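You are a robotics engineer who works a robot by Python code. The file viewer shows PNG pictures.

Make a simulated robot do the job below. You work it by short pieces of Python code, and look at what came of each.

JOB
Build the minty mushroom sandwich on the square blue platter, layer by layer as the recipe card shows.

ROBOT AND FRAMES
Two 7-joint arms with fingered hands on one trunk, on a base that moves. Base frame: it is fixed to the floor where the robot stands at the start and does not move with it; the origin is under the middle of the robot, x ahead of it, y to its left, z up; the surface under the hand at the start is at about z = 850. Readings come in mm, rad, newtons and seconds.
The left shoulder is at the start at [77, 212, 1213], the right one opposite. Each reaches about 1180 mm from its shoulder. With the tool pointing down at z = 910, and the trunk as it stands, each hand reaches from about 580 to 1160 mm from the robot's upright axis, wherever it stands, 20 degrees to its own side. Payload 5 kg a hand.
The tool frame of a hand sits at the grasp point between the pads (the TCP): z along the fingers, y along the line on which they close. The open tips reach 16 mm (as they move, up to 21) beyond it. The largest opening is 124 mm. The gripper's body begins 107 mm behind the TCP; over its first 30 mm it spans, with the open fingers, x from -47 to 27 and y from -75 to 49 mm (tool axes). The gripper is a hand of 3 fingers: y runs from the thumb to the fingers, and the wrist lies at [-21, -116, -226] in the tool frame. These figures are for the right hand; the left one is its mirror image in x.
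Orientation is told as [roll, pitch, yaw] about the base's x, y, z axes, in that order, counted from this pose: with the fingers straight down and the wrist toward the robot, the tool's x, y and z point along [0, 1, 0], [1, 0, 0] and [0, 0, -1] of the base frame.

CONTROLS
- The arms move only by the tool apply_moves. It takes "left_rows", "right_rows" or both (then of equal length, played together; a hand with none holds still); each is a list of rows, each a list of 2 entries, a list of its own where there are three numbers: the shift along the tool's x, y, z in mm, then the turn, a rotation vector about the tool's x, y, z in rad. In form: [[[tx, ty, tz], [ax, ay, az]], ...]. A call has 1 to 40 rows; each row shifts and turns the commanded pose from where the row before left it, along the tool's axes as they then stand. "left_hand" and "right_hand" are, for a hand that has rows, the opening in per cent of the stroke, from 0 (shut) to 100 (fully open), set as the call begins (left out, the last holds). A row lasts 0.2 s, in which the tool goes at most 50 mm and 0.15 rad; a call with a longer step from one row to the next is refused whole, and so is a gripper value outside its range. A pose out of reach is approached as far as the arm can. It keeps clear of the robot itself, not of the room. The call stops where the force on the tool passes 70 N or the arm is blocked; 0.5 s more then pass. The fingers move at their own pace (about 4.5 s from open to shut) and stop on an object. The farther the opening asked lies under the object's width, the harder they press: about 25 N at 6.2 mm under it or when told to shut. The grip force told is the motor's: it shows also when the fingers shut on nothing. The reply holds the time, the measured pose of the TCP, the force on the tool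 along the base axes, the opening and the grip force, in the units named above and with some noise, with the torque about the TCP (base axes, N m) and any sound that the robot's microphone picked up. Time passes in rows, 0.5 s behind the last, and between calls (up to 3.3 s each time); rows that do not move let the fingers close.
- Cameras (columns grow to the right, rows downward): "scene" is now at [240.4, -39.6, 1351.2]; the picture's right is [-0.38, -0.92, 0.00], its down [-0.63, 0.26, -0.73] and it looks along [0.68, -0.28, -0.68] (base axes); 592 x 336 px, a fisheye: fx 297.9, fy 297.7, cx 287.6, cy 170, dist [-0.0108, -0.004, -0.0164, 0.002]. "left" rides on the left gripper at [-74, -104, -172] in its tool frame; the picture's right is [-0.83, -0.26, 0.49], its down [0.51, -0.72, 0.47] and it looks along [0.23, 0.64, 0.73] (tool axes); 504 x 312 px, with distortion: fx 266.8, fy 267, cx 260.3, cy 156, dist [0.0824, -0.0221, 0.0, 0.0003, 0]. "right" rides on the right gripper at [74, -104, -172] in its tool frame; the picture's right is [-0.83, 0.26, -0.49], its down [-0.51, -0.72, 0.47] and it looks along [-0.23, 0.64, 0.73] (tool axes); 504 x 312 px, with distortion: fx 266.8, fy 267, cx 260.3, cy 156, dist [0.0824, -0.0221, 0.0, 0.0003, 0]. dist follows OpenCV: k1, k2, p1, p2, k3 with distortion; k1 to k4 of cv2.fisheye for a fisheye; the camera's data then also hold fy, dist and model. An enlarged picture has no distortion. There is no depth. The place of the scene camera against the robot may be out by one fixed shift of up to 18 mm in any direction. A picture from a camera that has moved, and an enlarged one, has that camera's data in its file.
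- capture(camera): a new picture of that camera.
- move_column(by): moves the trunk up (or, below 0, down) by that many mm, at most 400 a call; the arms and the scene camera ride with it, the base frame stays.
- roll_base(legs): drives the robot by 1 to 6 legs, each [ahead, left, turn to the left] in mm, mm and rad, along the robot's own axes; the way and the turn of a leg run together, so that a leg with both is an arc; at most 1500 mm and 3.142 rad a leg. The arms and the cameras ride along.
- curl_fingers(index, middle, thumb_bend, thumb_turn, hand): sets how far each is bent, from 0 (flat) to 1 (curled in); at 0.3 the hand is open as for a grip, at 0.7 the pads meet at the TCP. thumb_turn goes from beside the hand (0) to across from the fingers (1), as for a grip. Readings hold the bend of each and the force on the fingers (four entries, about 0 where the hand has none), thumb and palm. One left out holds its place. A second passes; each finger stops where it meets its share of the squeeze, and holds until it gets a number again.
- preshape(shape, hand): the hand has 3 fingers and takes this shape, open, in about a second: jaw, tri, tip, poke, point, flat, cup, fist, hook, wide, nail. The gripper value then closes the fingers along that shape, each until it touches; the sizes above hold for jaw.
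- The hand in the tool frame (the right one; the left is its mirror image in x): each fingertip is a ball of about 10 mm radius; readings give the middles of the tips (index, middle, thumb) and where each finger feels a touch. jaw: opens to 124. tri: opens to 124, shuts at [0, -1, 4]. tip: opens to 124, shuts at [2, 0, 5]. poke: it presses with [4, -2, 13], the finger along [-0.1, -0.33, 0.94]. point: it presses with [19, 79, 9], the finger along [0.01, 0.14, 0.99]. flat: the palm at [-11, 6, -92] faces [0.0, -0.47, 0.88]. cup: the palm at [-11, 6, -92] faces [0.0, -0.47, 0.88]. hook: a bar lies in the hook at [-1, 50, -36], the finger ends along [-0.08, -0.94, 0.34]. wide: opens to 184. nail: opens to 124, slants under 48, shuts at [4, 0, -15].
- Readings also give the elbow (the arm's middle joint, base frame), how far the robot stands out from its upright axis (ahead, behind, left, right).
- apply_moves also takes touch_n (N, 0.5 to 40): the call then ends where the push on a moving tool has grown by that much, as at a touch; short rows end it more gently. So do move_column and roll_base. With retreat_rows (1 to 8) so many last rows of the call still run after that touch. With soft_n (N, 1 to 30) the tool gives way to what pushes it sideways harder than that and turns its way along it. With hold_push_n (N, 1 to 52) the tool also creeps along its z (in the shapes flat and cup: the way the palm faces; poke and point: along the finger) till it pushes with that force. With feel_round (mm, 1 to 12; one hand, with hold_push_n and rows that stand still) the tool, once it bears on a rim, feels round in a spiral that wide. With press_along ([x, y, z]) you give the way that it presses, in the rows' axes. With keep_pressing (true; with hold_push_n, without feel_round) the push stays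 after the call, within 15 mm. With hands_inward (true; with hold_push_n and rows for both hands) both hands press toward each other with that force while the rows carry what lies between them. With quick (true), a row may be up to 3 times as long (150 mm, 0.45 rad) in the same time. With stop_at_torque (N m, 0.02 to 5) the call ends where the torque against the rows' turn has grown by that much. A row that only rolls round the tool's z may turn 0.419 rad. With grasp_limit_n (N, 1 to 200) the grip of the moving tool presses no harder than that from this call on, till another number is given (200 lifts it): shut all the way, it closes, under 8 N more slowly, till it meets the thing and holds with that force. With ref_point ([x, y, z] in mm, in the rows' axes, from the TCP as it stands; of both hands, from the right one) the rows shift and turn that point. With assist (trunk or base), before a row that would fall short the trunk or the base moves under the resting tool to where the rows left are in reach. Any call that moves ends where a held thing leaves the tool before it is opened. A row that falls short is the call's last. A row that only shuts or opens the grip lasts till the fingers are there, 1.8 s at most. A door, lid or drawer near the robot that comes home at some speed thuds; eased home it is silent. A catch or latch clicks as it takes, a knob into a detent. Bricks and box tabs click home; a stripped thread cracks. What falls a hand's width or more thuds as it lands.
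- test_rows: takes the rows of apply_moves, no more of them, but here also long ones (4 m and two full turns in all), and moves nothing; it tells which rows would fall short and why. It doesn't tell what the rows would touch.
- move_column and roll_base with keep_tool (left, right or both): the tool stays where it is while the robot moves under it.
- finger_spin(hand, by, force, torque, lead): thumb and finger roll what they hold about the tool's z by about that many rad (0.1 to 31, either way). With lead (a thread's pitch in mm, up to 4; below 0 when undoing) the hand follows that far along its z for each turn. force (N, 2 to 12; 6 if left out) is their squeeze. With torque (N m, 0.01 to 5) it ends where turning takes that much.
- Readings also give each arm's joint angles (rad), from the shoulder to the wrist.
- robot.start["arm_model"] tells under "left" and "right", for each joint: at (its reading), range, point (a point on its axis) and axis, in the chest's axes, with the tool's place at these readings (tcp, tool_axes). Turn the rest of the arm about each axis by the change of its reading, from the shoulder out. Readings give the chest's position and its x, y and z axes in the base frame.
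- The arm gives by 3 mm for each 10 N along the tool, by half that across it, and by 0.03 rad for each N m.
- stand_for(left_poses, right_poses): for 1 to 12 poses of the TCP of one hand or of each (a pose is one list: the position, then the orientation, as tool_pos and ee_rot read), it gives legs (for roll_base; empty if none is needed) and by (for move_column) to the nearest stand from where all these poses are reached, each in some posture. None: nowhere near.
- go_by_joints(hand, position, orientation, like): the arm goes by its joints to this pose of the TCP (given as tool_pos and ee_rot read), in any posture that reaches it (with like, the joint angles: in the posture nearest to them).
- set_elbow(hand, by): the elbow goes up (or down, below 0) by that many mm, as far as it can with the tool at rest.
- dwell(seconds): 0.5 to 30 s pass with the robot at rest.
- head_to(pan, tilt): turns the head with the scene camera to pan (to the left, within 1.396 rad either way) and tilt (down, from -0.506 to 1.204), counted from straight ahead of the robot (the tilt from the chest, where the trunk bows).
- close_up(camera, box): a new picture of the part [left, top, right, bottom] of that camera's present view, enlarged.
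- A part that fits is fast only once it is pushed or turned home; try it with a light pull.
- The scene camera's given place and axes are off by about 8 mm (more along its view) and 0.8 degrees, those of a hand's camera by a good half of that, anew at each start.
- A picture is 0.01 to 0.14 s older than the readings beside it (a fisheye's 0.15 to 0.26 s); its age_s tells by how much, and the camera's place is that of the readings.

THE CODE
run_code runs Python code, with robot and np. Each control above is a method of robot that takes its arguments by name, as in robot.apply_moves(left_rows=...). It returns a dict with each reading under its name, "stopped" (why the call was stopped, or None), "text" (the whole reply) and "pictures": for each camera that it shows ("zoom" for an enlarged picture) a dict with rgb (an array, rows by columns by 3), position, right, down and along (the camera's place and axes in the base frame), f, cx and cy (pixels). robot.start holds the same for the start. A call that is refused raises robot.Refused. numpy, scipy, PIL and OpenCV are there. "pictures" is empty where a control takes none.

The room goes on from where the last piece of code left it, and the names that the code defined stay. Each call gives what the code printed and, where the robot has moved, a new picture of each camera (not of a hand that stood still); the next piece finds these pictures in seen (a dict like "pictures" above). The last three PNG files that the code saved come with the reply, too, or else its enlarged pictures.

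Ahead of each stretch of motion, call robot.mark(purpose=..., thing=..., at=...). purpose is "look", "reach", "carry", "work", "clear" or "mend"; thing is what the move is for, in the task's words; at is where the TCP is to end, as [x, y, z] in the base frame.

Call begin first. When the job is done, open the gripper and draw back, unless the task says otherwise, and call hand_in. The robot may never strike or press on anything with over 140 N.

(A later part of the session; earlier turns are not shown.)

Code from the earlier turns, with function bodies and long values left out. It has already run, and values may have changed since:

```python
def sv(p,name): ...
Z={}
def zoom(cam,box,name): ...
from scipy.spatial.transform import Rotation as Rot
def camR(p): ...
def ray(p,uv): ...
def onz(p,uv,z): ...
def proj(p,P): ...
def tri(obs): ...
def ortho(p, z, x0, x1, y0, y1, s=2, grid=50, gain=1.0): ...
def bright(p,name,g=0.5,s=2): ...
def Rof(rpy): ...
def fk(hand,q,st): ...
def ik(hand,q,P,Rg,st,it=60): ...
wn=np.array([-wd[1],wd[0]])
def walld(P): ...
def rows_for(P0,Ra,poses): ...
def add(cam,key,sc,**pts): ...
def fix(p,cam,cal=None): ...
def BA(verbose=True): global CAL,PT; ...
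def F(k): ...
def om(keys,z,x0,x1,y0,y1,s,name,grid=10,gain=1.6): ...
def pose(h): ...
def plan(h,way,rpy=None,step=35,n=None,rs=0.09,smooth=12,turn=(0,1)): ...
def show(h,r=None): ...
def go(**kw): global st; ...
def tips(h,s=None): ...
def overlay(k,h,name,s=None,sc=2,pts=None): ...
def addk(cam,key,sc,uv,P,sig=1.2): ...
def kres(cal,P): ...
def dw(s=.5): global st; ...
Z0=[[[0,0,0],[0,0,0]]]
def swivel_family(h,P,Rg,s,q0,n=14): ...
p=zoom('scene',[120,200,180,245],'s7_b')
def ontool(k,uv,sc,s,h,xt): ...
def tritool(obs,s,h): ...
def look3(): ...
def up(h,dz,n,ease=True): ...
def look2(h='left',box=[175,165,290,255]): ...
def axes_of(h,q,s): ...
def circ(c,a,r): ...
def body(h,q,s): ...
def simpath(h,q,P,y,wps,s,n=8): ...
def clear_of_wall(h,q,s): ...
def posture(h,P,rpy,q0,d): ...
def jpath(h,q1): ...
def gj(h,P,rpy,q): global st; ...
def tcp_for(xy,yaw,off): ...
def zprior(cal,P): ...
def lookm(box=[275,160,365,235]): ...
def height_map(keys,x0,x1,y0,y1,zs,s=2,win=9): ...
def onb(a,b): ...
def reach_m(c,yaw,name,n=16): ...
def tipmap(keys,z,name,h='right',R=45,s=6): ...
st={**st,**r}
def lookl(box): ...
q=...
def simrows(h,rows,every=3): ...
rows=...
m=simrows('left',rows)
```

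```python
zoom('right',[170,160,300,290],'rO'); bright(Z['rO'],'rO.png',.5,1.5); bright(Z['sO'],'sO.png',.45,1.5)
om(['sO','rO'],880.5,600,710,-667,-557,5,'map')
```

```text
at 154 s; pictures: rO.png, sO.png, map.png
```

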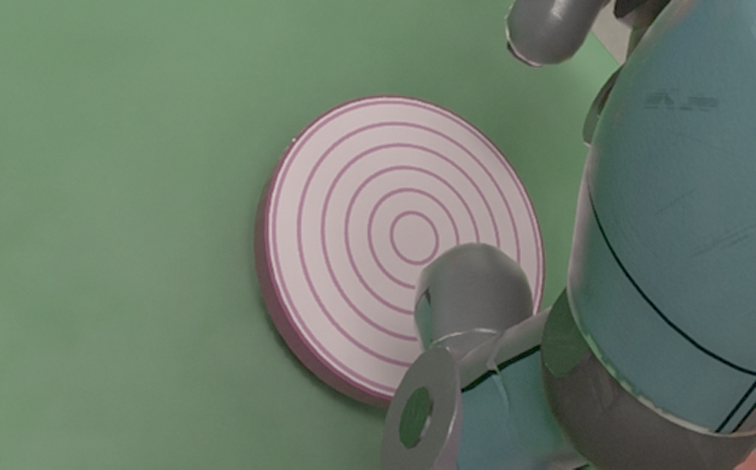

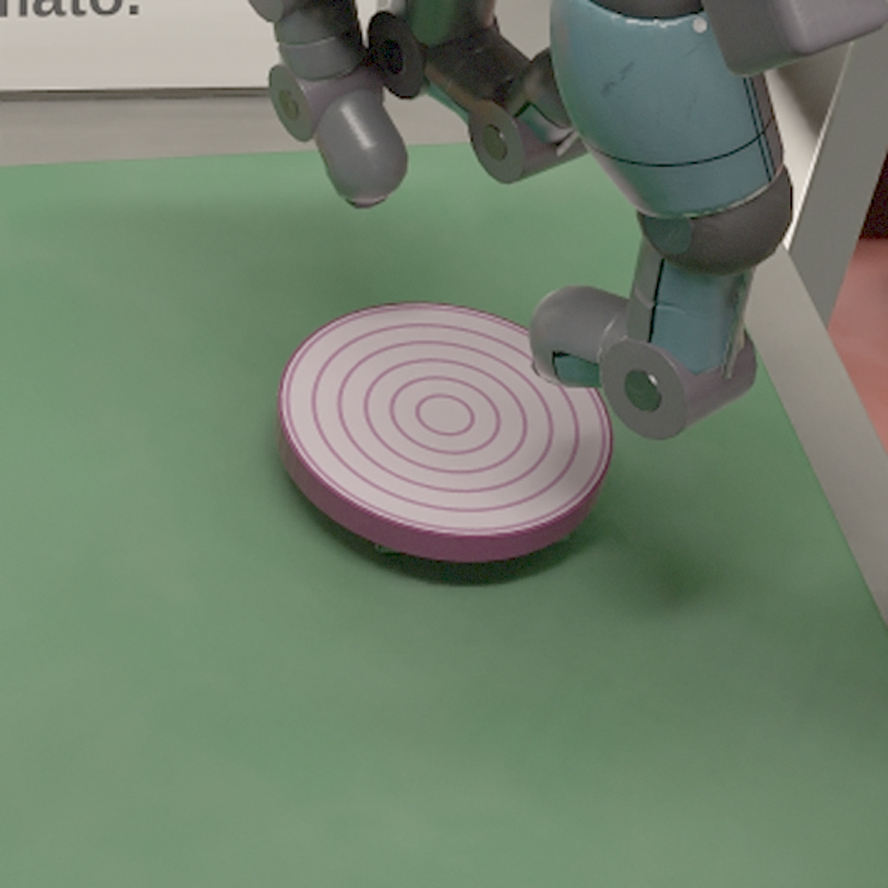

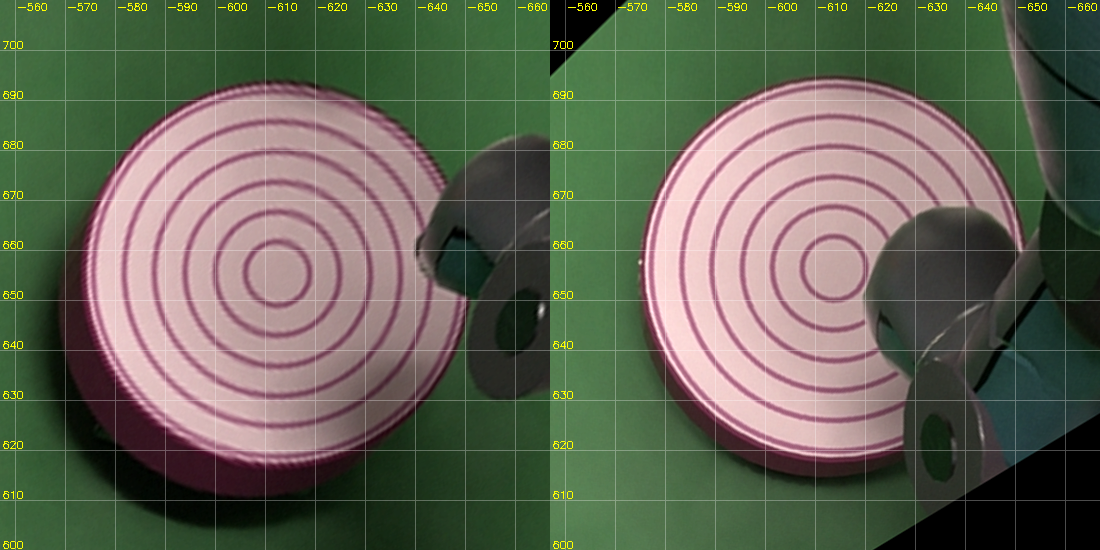

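```python
TO=tcp_for((656,-613),0.1,(-1.8,0.8))
robot.mark(purpose='reach',thing='onion slice',at=[float(TO[0]),float(TO[1]),880])
r=robot.preshape(shape='jaw',hand='right'); st={**st,**r}; show('right')
r=go(right_rows=plan('right',[[TO[0],TO[1],903],[TO[0],TO[1],881]],[0,0,0.1],n=7,smooth=5),right_hand=76); show('right')
print(tips('right'))
lookm([310,150,390,220])
```

```text
t 155.0 stopped None
  tool_pos [655.5, -609.4, 924.3]
  ee_rot [0.005, 0.002, 0.18]
  force [0.7, 0.3, -0.1]
  gripper_width 112.2
  grasp_force 0.1
  finger forces [0.1, 0.1, 0.0, 0.0, 0.0, 0.1]
  fingertips [[8.2, 69.9, 4.0], [-16.6, 67.3, 5.2], [0.8, -70.2, 2.8]]
  joint angles [0.925, 1.314, -0.695, 1.988, -2.117, 0.939, -2.646]
  elbow [158.1, -861.5, 1178.2]
t 157.0 stopped None
  tool_pos [655.9, -612.3, 880.8]
  ee_rot [0.007, -0.004, 0.101]
  force [0.5, 0.1, 0.8]
  gripper_width 95.1
  grasp_force 0.1
  finger forces [0.0, 0.0, 0.0, 0.0, 0.0, 0.0]
  fingertips [[7.6, 57.6, 5.0], [-15.1, 57.2, 4.6], [0.3, -58.3, 4.1]]
  joint angles [0.869, 1.285, -0.712, 1.972, -2.248, 0.911, -2.522]
  elbow [157.3, -861.5, 1159.8]
  >> right joints allow a turn about the tool's z of: [5.76, -0.175]
[[ 712.456 -598.894  876.084]
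 [ 714.346 -621.521  876.323]
 [ 597.881 -617.85   876.469]]
at 157 s; pictures: scene, right, s14.png, a.png, b.png
```

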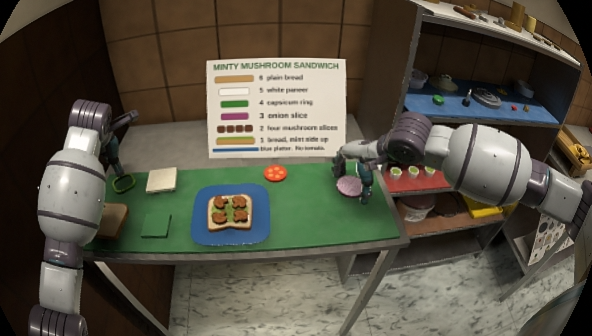

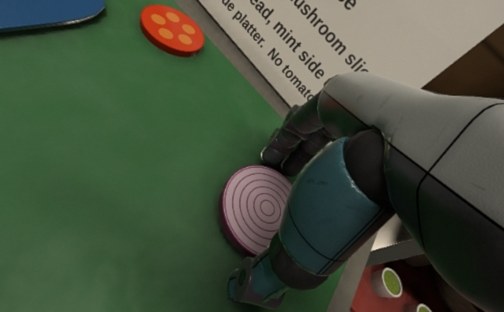

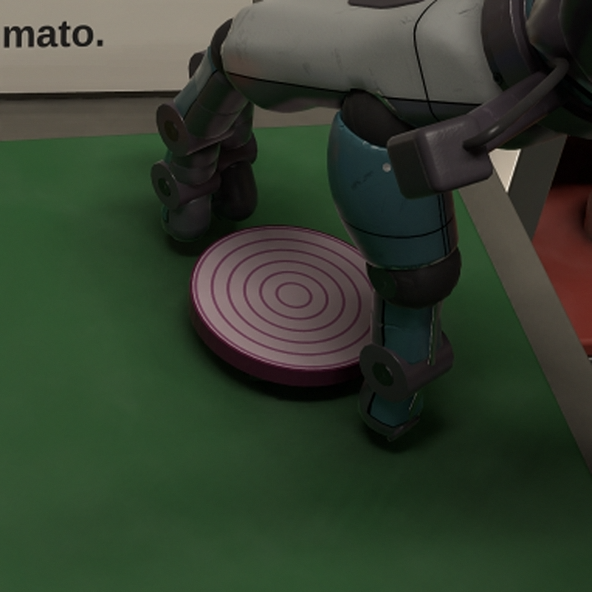

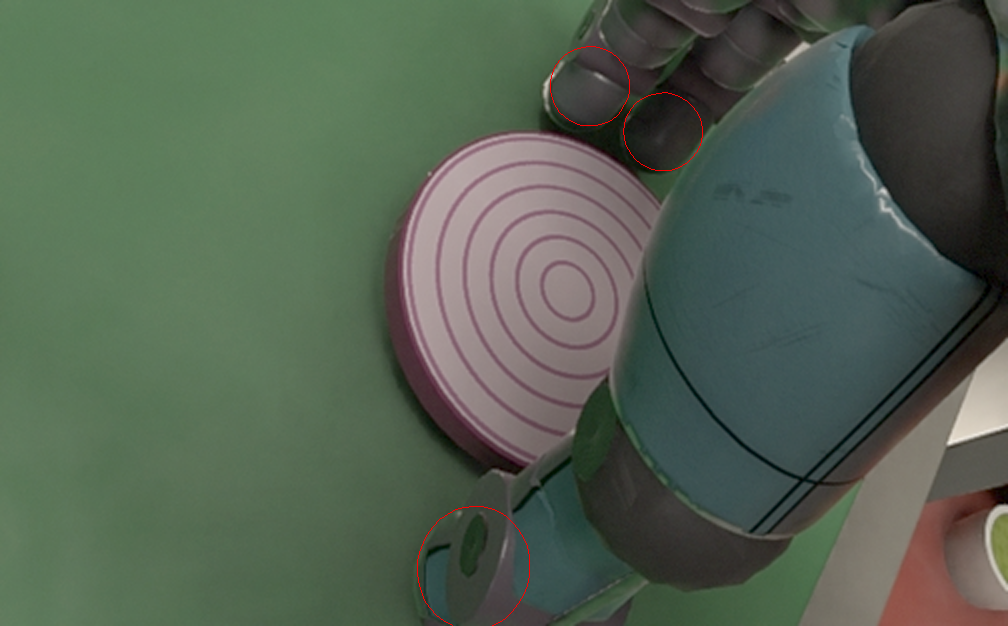

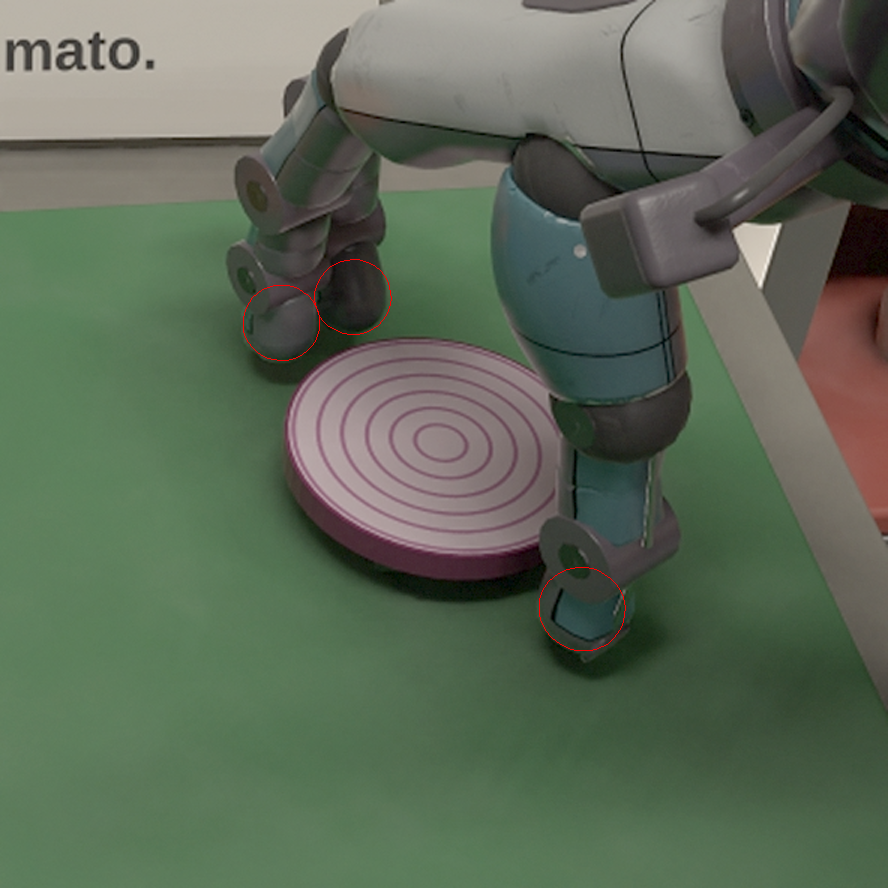

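```python
r=go(right_rows=plan('right',[[TO[0],TO[1],878.8]],[0,0,0.1],n=2)+Z0*6,right_hand=52,grasp_limit_n=2.5); show('right')
print(tips('right'))
lookm([310,150,390,220])
```

```text
t 158.8 stopped None
  tool_pos [655.3, -610.3, 879.0]
  ee_rot [-0.002, 0.0, 0.104]
  force [-0.6, -0.2, -0.2]
  gripper_width 70.8
  grasp_force 2.5
  finger forces [0.0, 0.0, 0.0, 0.1, 0.1, 0.1]
  fingertips [[7.2, 43.9, 4.7], [-14.8, 42.8, 5.3], [0.0, -47.6, 4.3]]
  joint angles [0.871, 1.279, -0.716, 1.974, -2.258, 0.922, -2.519]
  elbow [158.8, -853.2, 1161.4]
  >> left_mean force: [0.18, -0.02, -0.05]
  >> right_mean force: [-0.17, -0.02, -0.13]
  >> right joints allow a turn about the tool's z of: [5.76, -0.175]
[[ 698.216 -598.591  874.286]
 [ 699.406 -620.587  873.73 ]
 [ 607.958 -615.25   874.7  ]]
at 159 s; pictures: scene, right, s14.png, a.png, b.png
```

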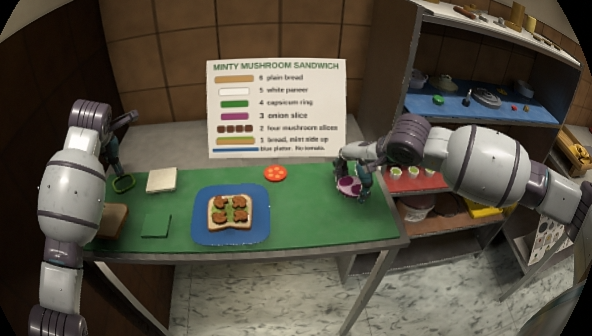

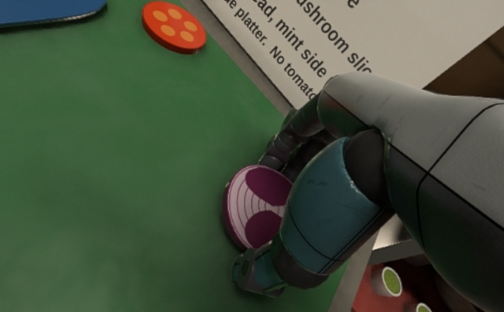

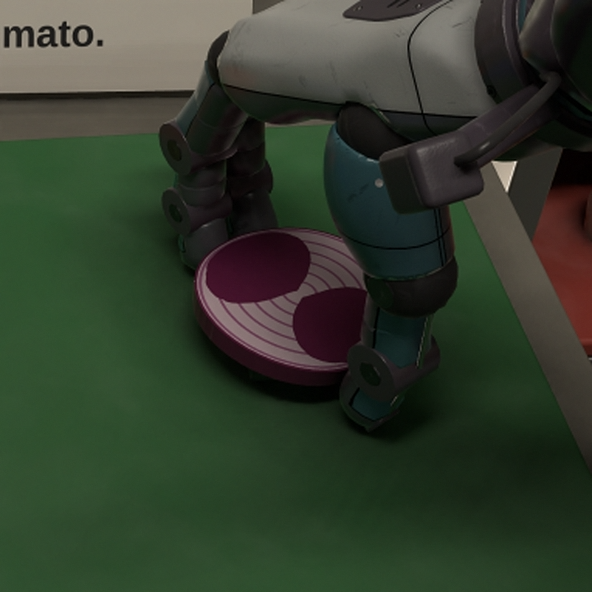

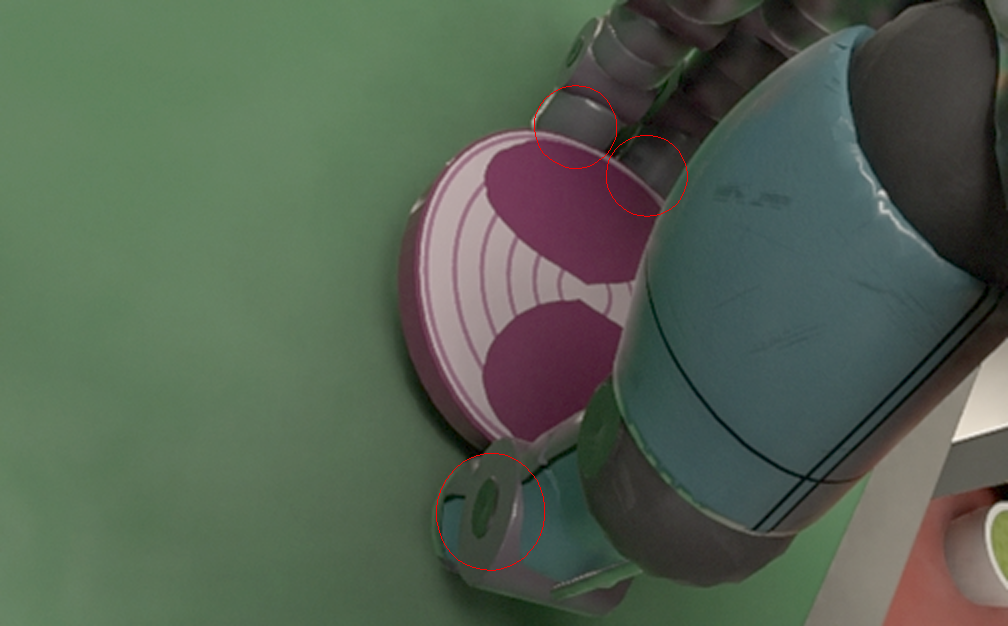

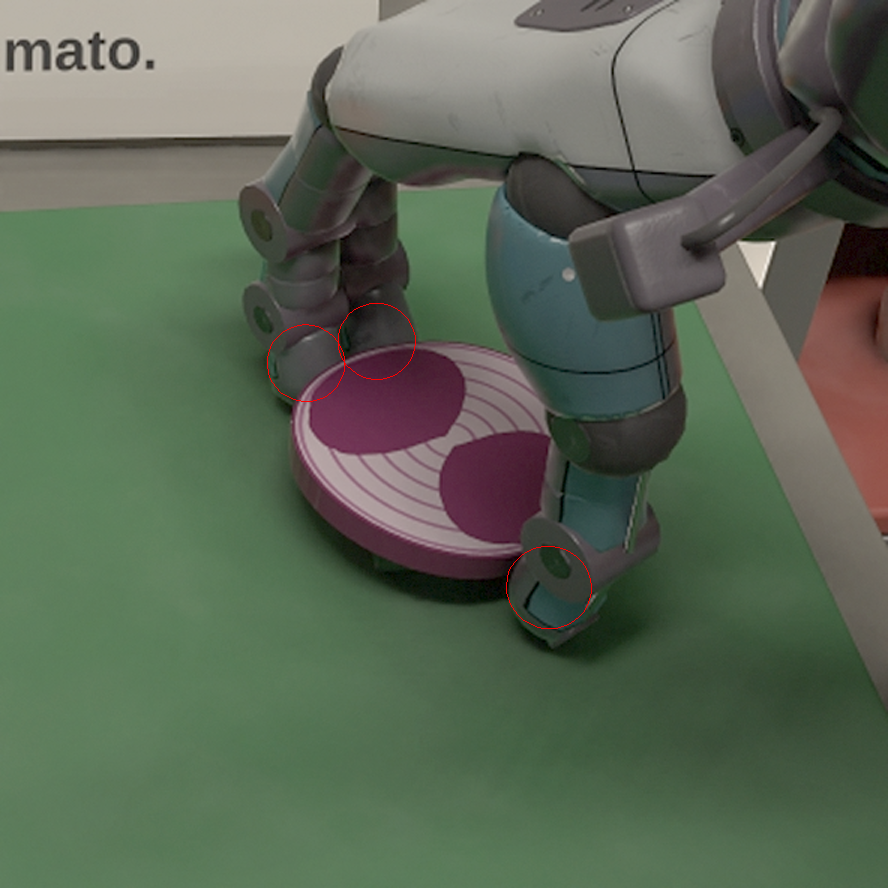

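```python
robot.mark(purpose='carry',thing='onion slice',at=[683,-291,905])
r=go(right_rows=up('right',36,6),right_hand=45,grasp_limit_n=2.0); show('right')
lookm([310,140,390,210])
```

```text
t 160.4 stopped None
  tool_pos [654.5, -611.0, 914.3]
  ee_rot [-0.002, 0.0, 0.104]
  force [0.6, -0.1, -0.7]
  gripper_width 70.2
  grasp_force 2.0
  finger forces [0.0, 0.1, 0.1, 0.0, 0.0, 0.0]
  fingertips [[7.2, 43.9, 4.7], [-15.5, 43.5, 5.5], [0.0, -47.6, 4.3]]
  joint angles [0.904, 1.306, -0.693, 2.005, -2.206, 0.967, -2.529]
  elbow [158.0, -862.0, 1174.4]
  >> right joints allow a turn about the tool's z of: [5.76, -0.175]
at 160 s; pictures: scene, right, s14.png, a.png, b.png
```

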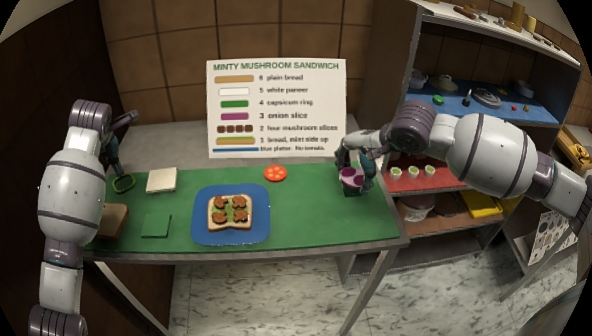

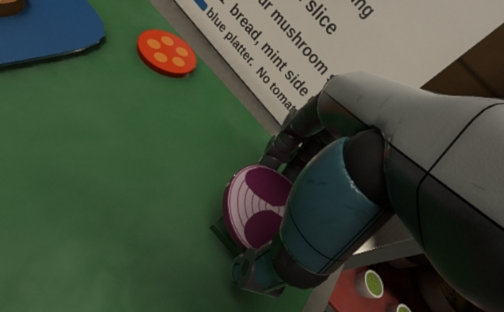

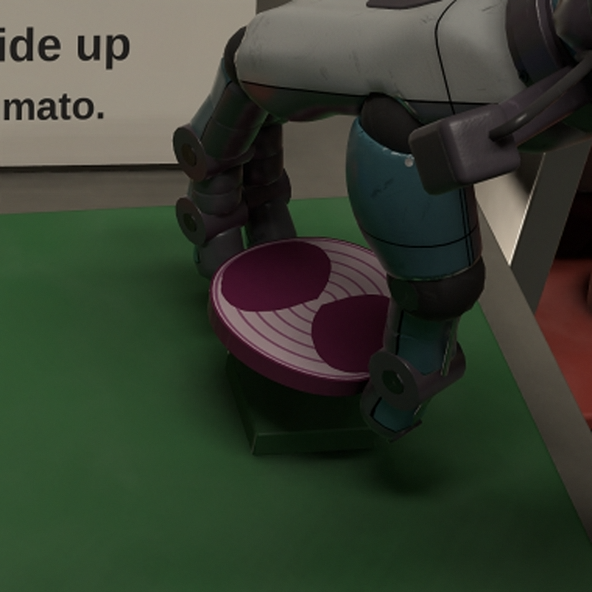

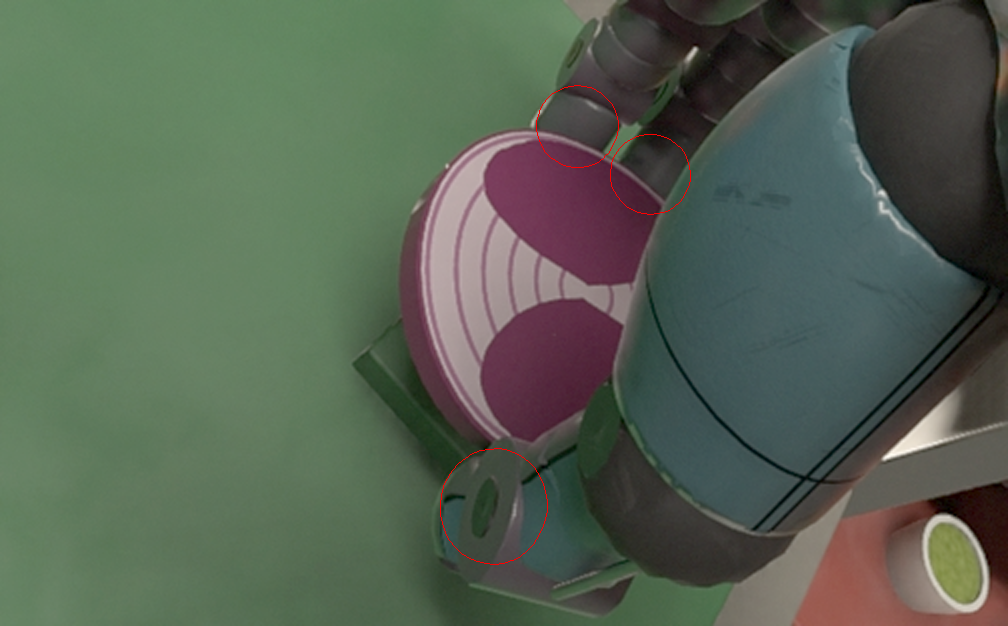

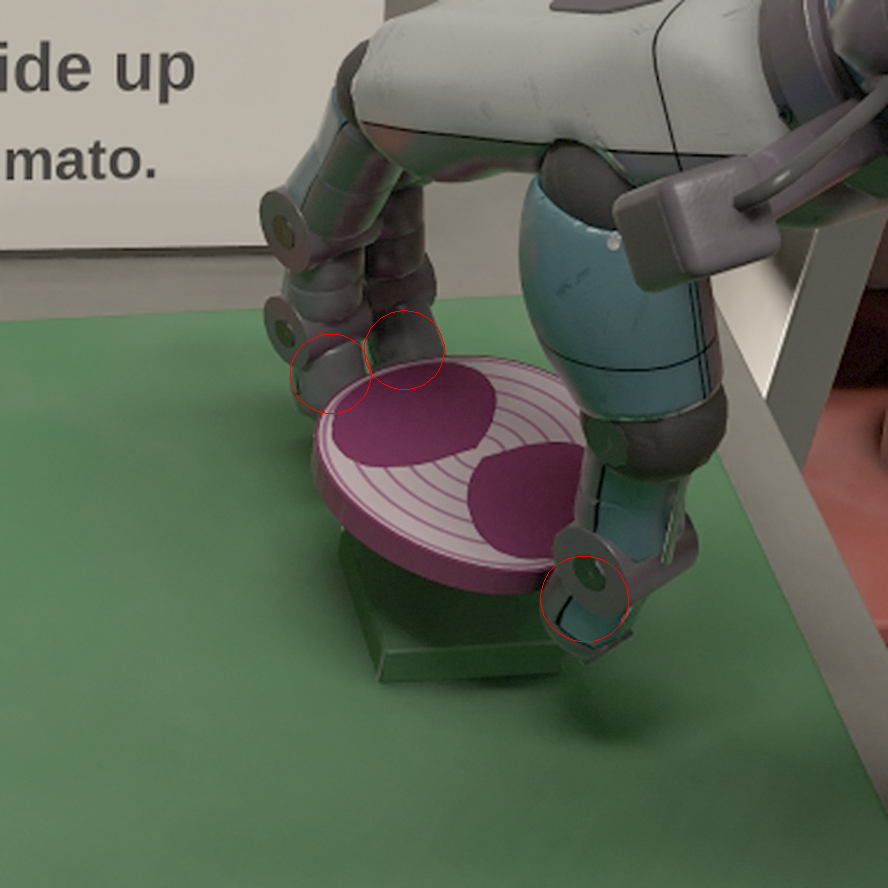

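```python
om(['s14','r14'],915.8,600,710,-667,-557,5,'map0')
SC=np.array([683.5,-291.5])
T=tcp_for(SC,-0.22,(-3.5,-0.7))
rows=plan('right',[[660,-560,921],[T[0],T[1],921]],[0,0,-0.22],n=16)
tr=robot.test_rows(right_rows=rows)['text']; print(tr[:200]); simrows('right',rows,5)
if tr.startswith('every row'):
    r=go(right_rows=rows); show('right'); lookm([180,150,280,235]); om(['s14','r14'],st['right_tool_pos'][2]+1.5,630,740,-347,-237,5,'map')
```

```text
every row is in reach
right fingertips at the last pose, as now bent (base frame): [[732.0, -291.0, 916.0], [726.0, -314.0, 916.0], [640.0, -278.0, 917.0]]
0 [ 655. -607.  915.] 0.0 [ 0.9   1.3  -0.69  2.01 -2.22  0.97 -2.52] 
5 [ 665. -509.  921.] 0.0 [ 0.98  1.1  -0.73  2.1  -2.42  1.25 -2.3 ] 
10 [ 678. -363.  921.] 0.0 [ 1.1   0.76 -0.85  2.1  -2.66  1.6  -2.07] 
15 [ 685. -288.  921.] 0.0001 [ 1.15  0.59 -0.92  2.05 -2.76  1.74 -1.97] 
t 164.0 stopped None
  tool_pos [685.9, -289.2, 921.5]
  ee_rot [-0.008, 0.003, -0.223]
  force [-0.1, -0.5, -1.3]
  gripper_width 70.2
  grasp_force 2.0
  finger forces [0.1, 0.0, 0.0, 0.0, 0.0, 0.1]
  fingertips [[7.2, 43.9, 4.7], [-15.5, 43.5, 5.5], [0.0, -47.6, 4.3]]
  joint angles [1.302, 0.661, -1.096, 2.04, -2.663, 1.684, -1.838]
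  elbow [381.6, -674.8, 1054.5]
  >> right joints allow a turn about the tool's z of: [4.887, -1.047]
at 164 s; pictures: scene, right, a.png, b.png, map.png
```

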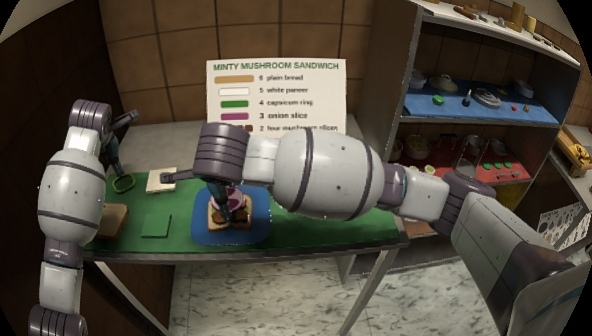

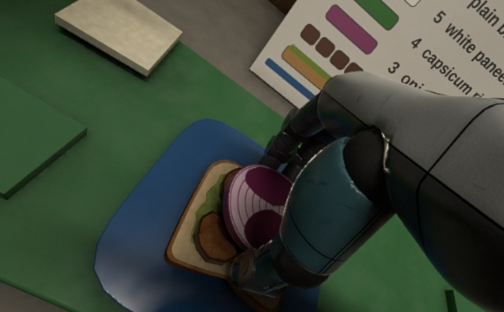

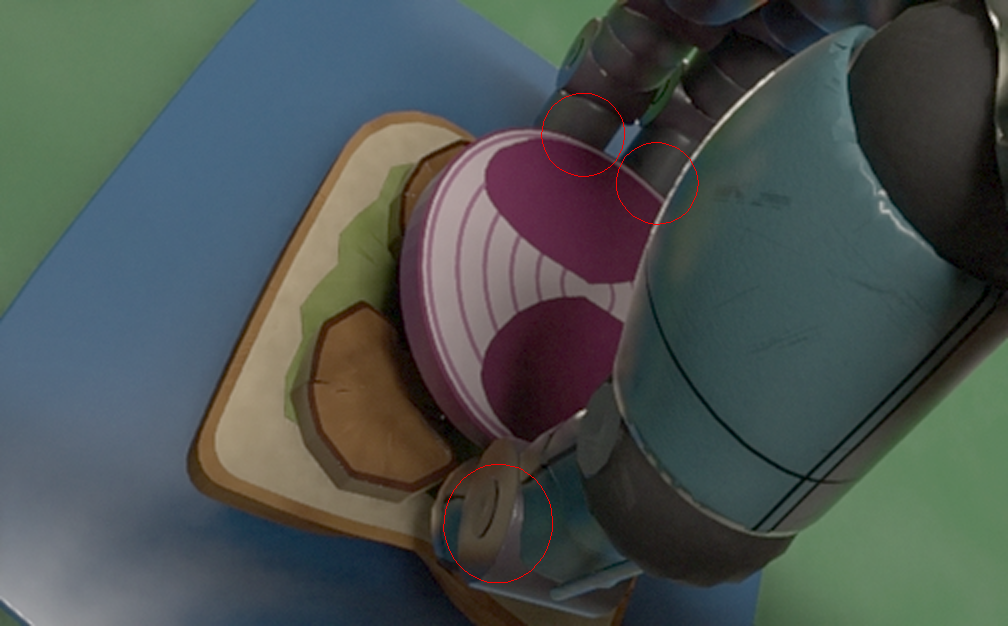

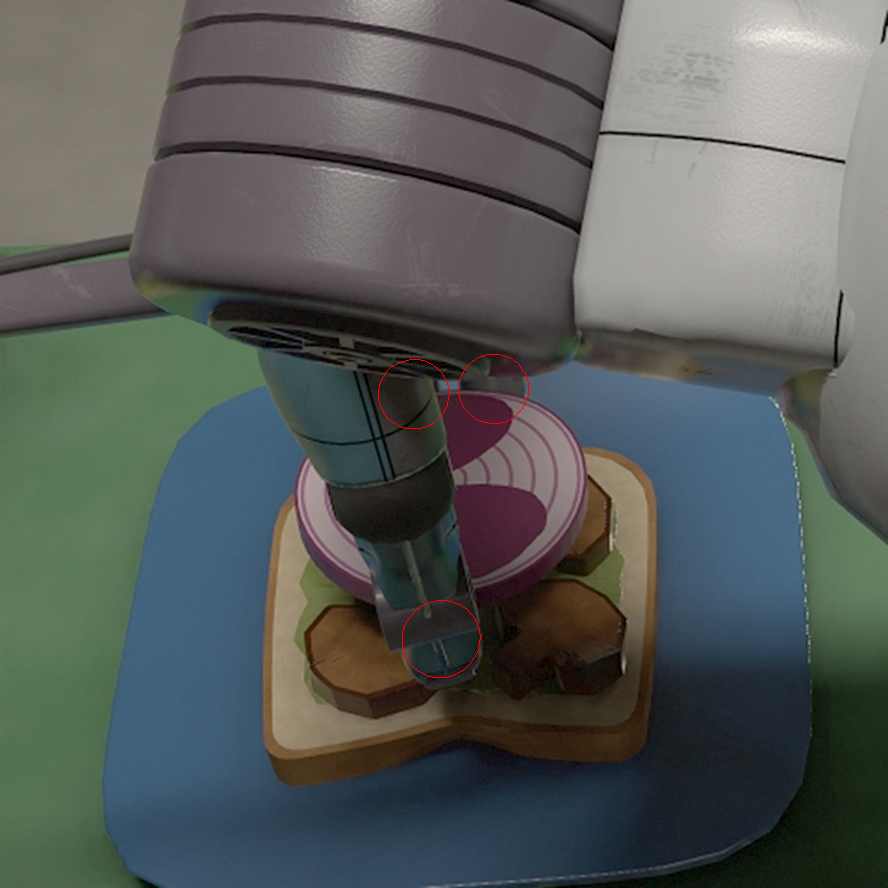

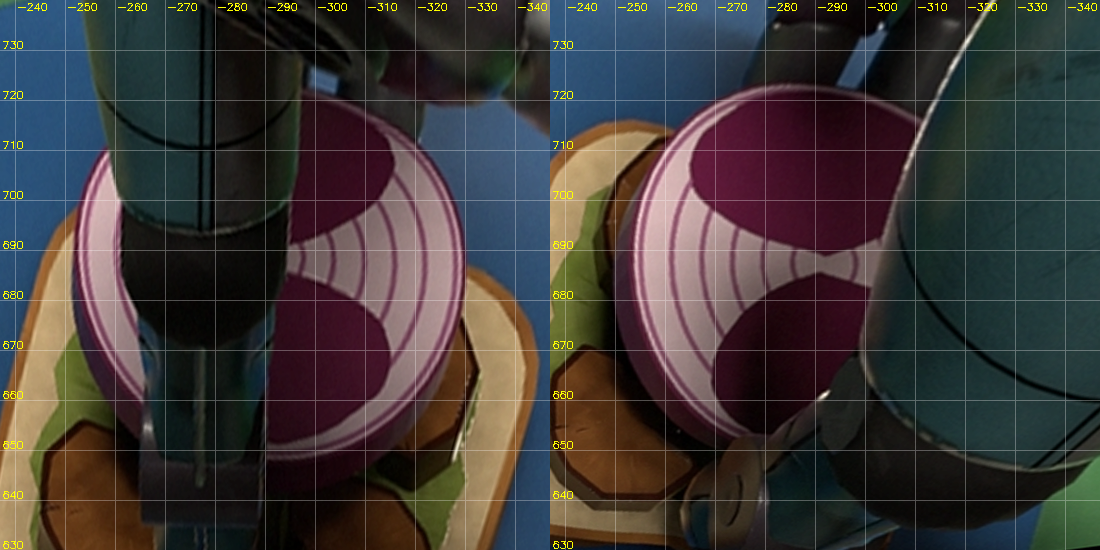

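```python
robot.mark(purpose='carry',thing='onion slice',at=[683.3,-289.3,905])
r=go(right_rows=plan('right',[[683.3,-289.3,905]],[0,0,-0.22],n=5)); show('right')
robot.mark(purpose='clear',thing='onion slice',at=[683.3,-289.3,935])
r=go(right_rows=Z0*2,right_hand=70); show('right')
lookm([180,150,280,235]); om(['s14','r14'],900,630,740,-347,-237,5,'map')
```

```text
t 165.4 stopped None
  tool_pos [684.6, -289.6, 905.1]
  ee_rot [0.002, 0.0, -0.221]
  force [0.7, -0.1, -0.2]
  gripper_width 70.2
  grasp_force 2.3
  finger forces [0.1, 0.0, 0.0, 0.1, 0.1, 0.0]
  fingertips [[7.2, 43.9, 4.7], [-15.5, 43.5, 5.5], [0.0, -47.6, 4.3]]
  joint angles [1.279, 0.668, -1.108, 2.037, -2.684, 1.653, -1.826]
  elbow [376.6, -674.6, 1049.8]
  >> right joints allow a turn about the tool's z of: [4.887, -1.047]
t 166.6 stopped None
  tool_pos [684.6, -289.6, 904.8]
  ee_rot [0.002, 0.0, -0.221]
  force [0.2, -0.4, 0.2]
  gripper_width 87.1
  grasp_force 0.1
  finger forces [0.0, 0.0, 0.0, 0.2, 0.1, 0.1]
  fingertips [[8.2, 53.2, 5.3], [-15.7, 53.0, 4.9], [-0.7, -53.7, 4.0]]
  joint angles [1.279, 0.668, -1.108, 2.037, -2.684, 1.653, -1.826]
  elbow [376.6, -674.6, 1049.8]
  >> left_mean force: [-0.08, 0.02, 0.06]
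  >> right_mean force: [0.06, 0.13, -0.16]
  >> right joints allow a turn about the tool's z of: [4.887, -1.047]
at 167 s; pictures: scene, right, a.png, b.png, map.png
```

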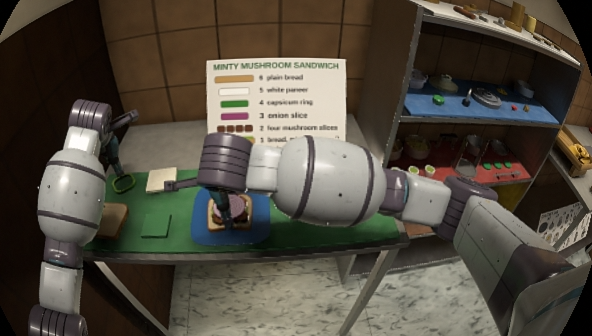

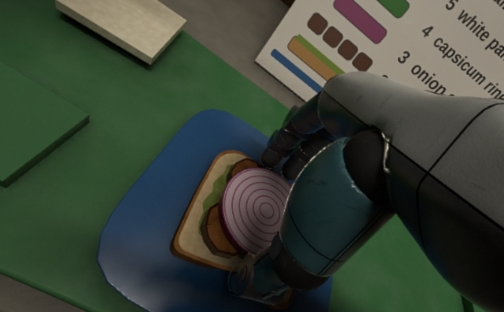

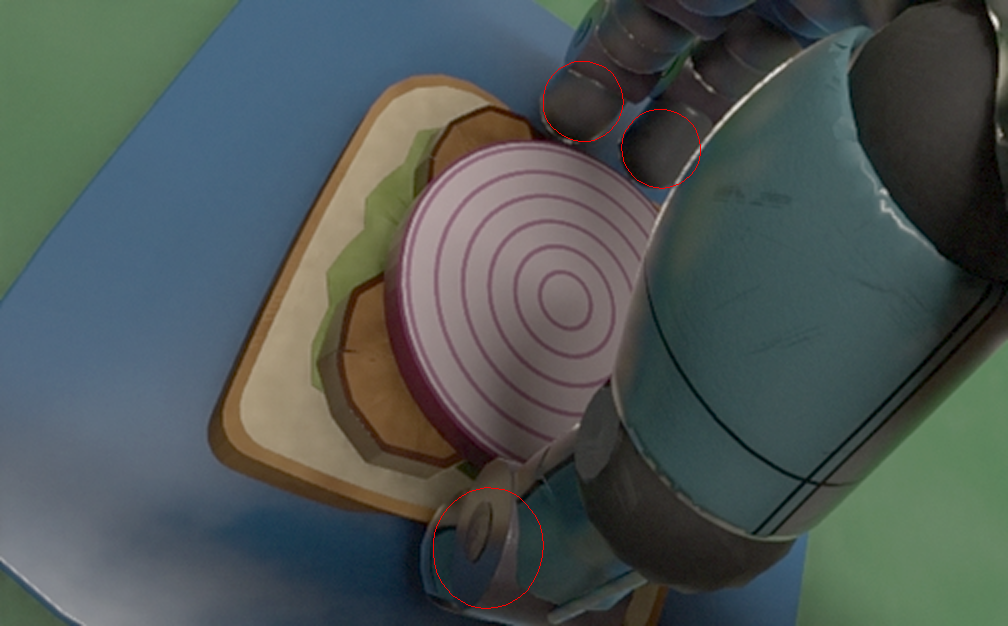

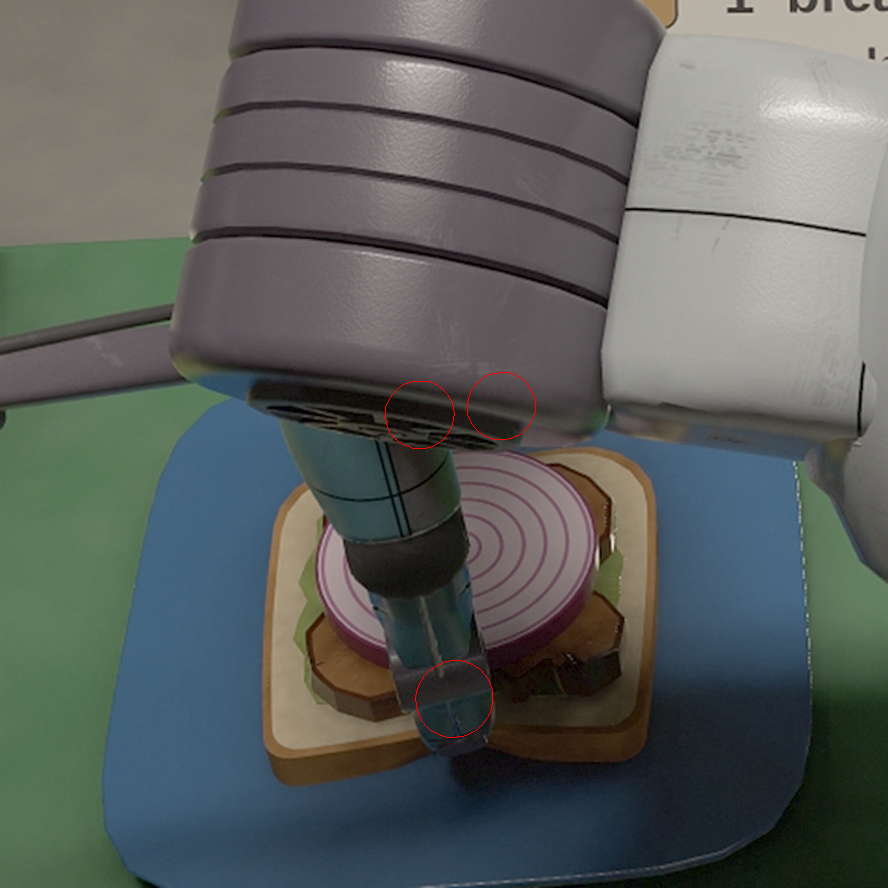

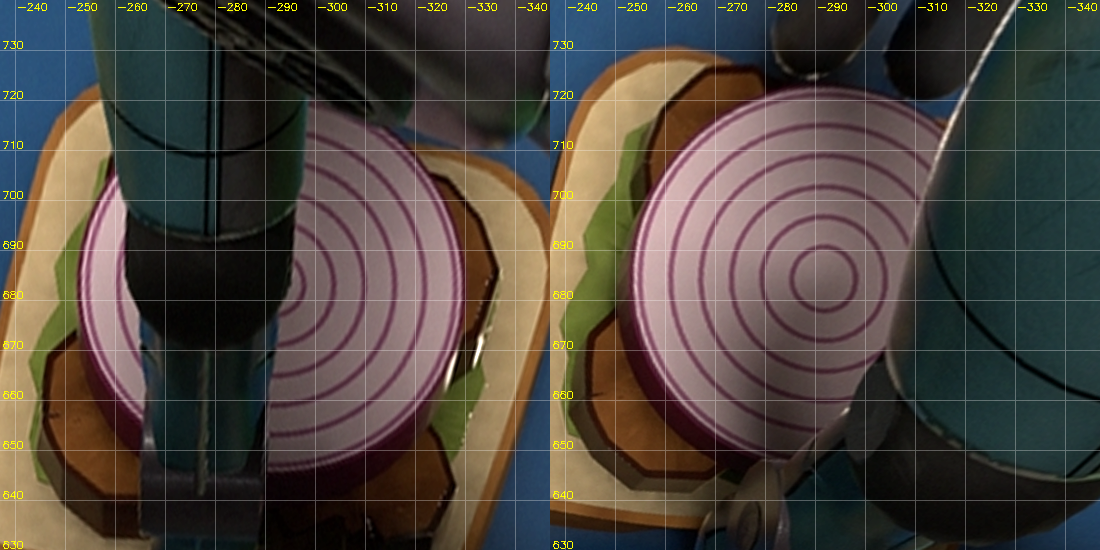

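```python
def rcam_px(P,yaw,X):
    R=Rof([0,0,yaw]); c=np.array(P)+R@np.array([74,-104,-172]); d=R.T@(np.array(X)-c)
    a=d@np.array([-0.23,0.64,0.73]); return np.round([260+267*(d@np.array([-0.83,0.26,-0.49]))/a,156+267*(d@np.array([-0.51,-0.72,0.47]))/a])
PR=[660,-540,985]; yR=0.35
print([rcam_px(PR,yR,[*onb(a,b),915]) for a,b in [(0,0),(55,55),(55,-55),(-55,55),(-55,-55)]])
rows=plan('right',[[684.6,-289.6,945],[680,-340,960],PR],[0,0,yR],n=14,turn=(.25,1),smooth=8)
tr=robot.test_rows(right_rows=rows)['text']; print(tr[:200]); simrows('right',rows,5)
if tr.startswith('every row'):
    robot.mark(purpose='clear',thing='onion slice',at=PR)
    r=go(right_rows=rows); show('right')
    zoom('scene',[175,165,275,250],'sP')
    zoom('left',[200,140,360,300],'l14'); zoom('scene',[95,150,150,205],'s14'); om(['s14','l14'],869,850,960,-64,46,5,'map',gain=3)
```

```text
[array([78., 45.]), array([111.,   9.]), array([153.,  80.]), array([-12.,   2.]), array([32., 94.])]
every row is in reach
right fingertips at the last pose, as now bent (base frame): [[706.0, -514.0, 979.0], [715.0, -536.0, 979.0], [609.0, -558.0, 980.0]]
0 [ 685. -290.  909.] 0.0 [ 1.28  0.67 -1.1   2.04 -2.68  1.66 -1.83] 
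5 [ 678. -363.  963.] 0.0 [ 1.31  0.84 -1.01  2.13 -2.53  1.59 -1.96] 
10 [ 663. -506.  981.] 0.0 [ 1.25  1.21 -0.92  2.1  -2.15  1.12 -2.51] 
13 [ 660. -540.  985.] 0.0 [ 1.25  1.29 -0.91  2.05 -2.    1.02 -2.73] 
t 169.8 stopped None
  tool_pos [658.4, -540.5, 984.7]
  ee_rot [-0.005, -0.003, 0.349]
  force [0.3, -0.3, -0.8]
  gripper_width 87.1
  grasp_force 0.0
  finger forces [0.0, 0.0, 0.1, 0.0, 0.1, 0.1]
  fingertips [[8.2, 53.2, 5.3], [-15.7, 53.0, 4.9], [-0.7, -53.7, 4.0]]
  joint angles [1.312, 1.3, -1.002, 2.054, -2.005, 0.988, -2.707]
  elbow [198.2, -860.8, 1208.1]
  >> right joints allow a turn about the tool's z of: [5.76, -0.175]
at 170 s; pictures: scene, right, l14.png, s14.png, map.png
```

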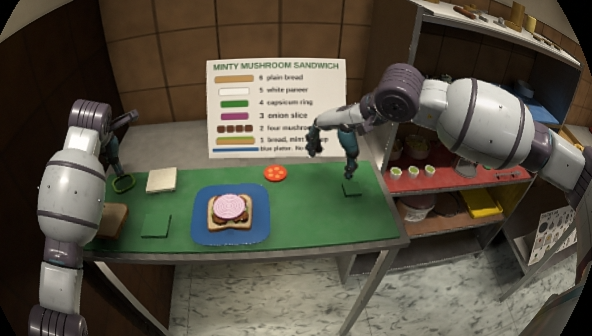

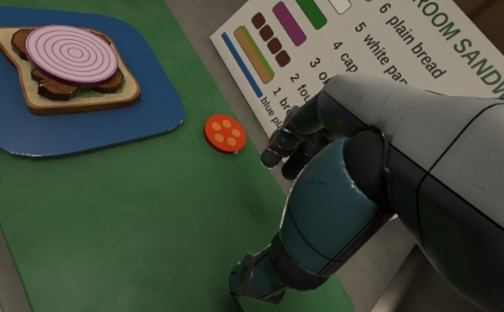

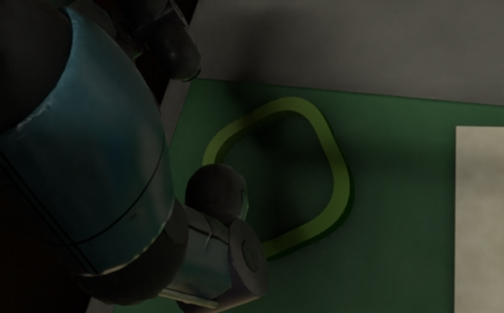

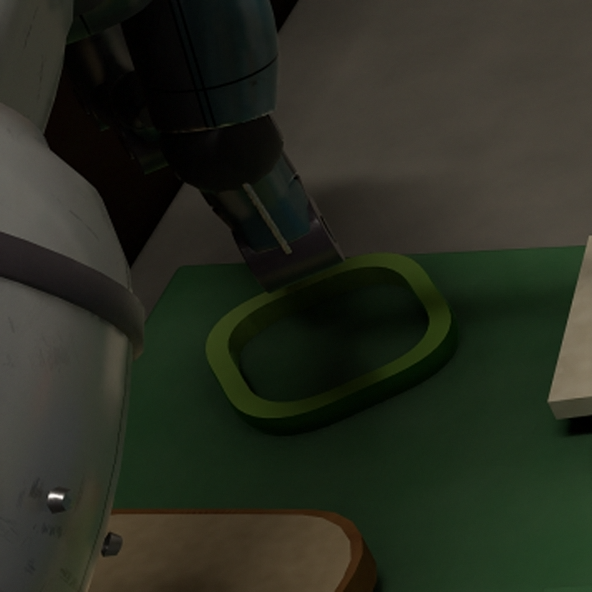

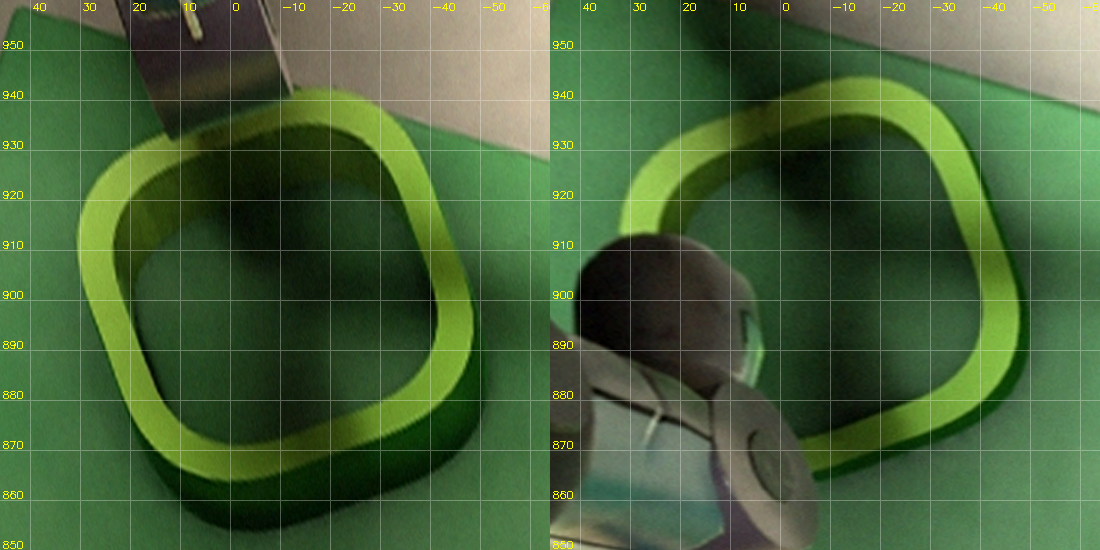

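```python
zoom('scene',[310,140,390,210],'sT'); p=F('sT')
def rayof(p,u,v):
    d=np.array(p['along'])+np.array(p['right'])*(u-p['cx'])/p['f']+np.array(p['down'])*(v-p['cy'])/p['f']; return d/np.linalg.norm(d)
def onplane(p,uv,P0,n):
    d=rayof(p,*uv); o=np.array(p['position']); return o+d*((P0-o)@n)/(d@n)
P0=np.array([654.5,-611,914.3]); R0=Rof([-0.002,0,0.104])
for nm,uv,x in [('ball',(585,598),0),('nail',(612,650),0),('joint',(592,574),12),('joint',(592,574),10)]:
    X=onplane(p,(uv[0]/1.5,uv[1]/1.5),P0+R0[:,0]*x,R0[:,0]); print(nm,(R0.T@(X-P0)).round(1))
zoom('scene',[300,120,365,185],'s14'); overlay('s14','right','b',sc=1.7)
p=robot.capture(camera='left')['pictures']['left']; Z['lF']=p
zoom('left',[190,130,390,310],'l14'); om(['l14'],860,850,990,-80,60,5,'map',gain=3)
print(walld(np.array([904,-8.5,0])),wn)
```

```text
ball [  0.  -47.6   4.5]
nail [  0.  -59.5  10.9]
joint [ 12.  -57.9 -18.6]
joint [ 10.  -56.2 -16.1]
102.56913533822458 [0.276 0.961]
at 170 s; pictures: b.png, l14.png, map.png
```

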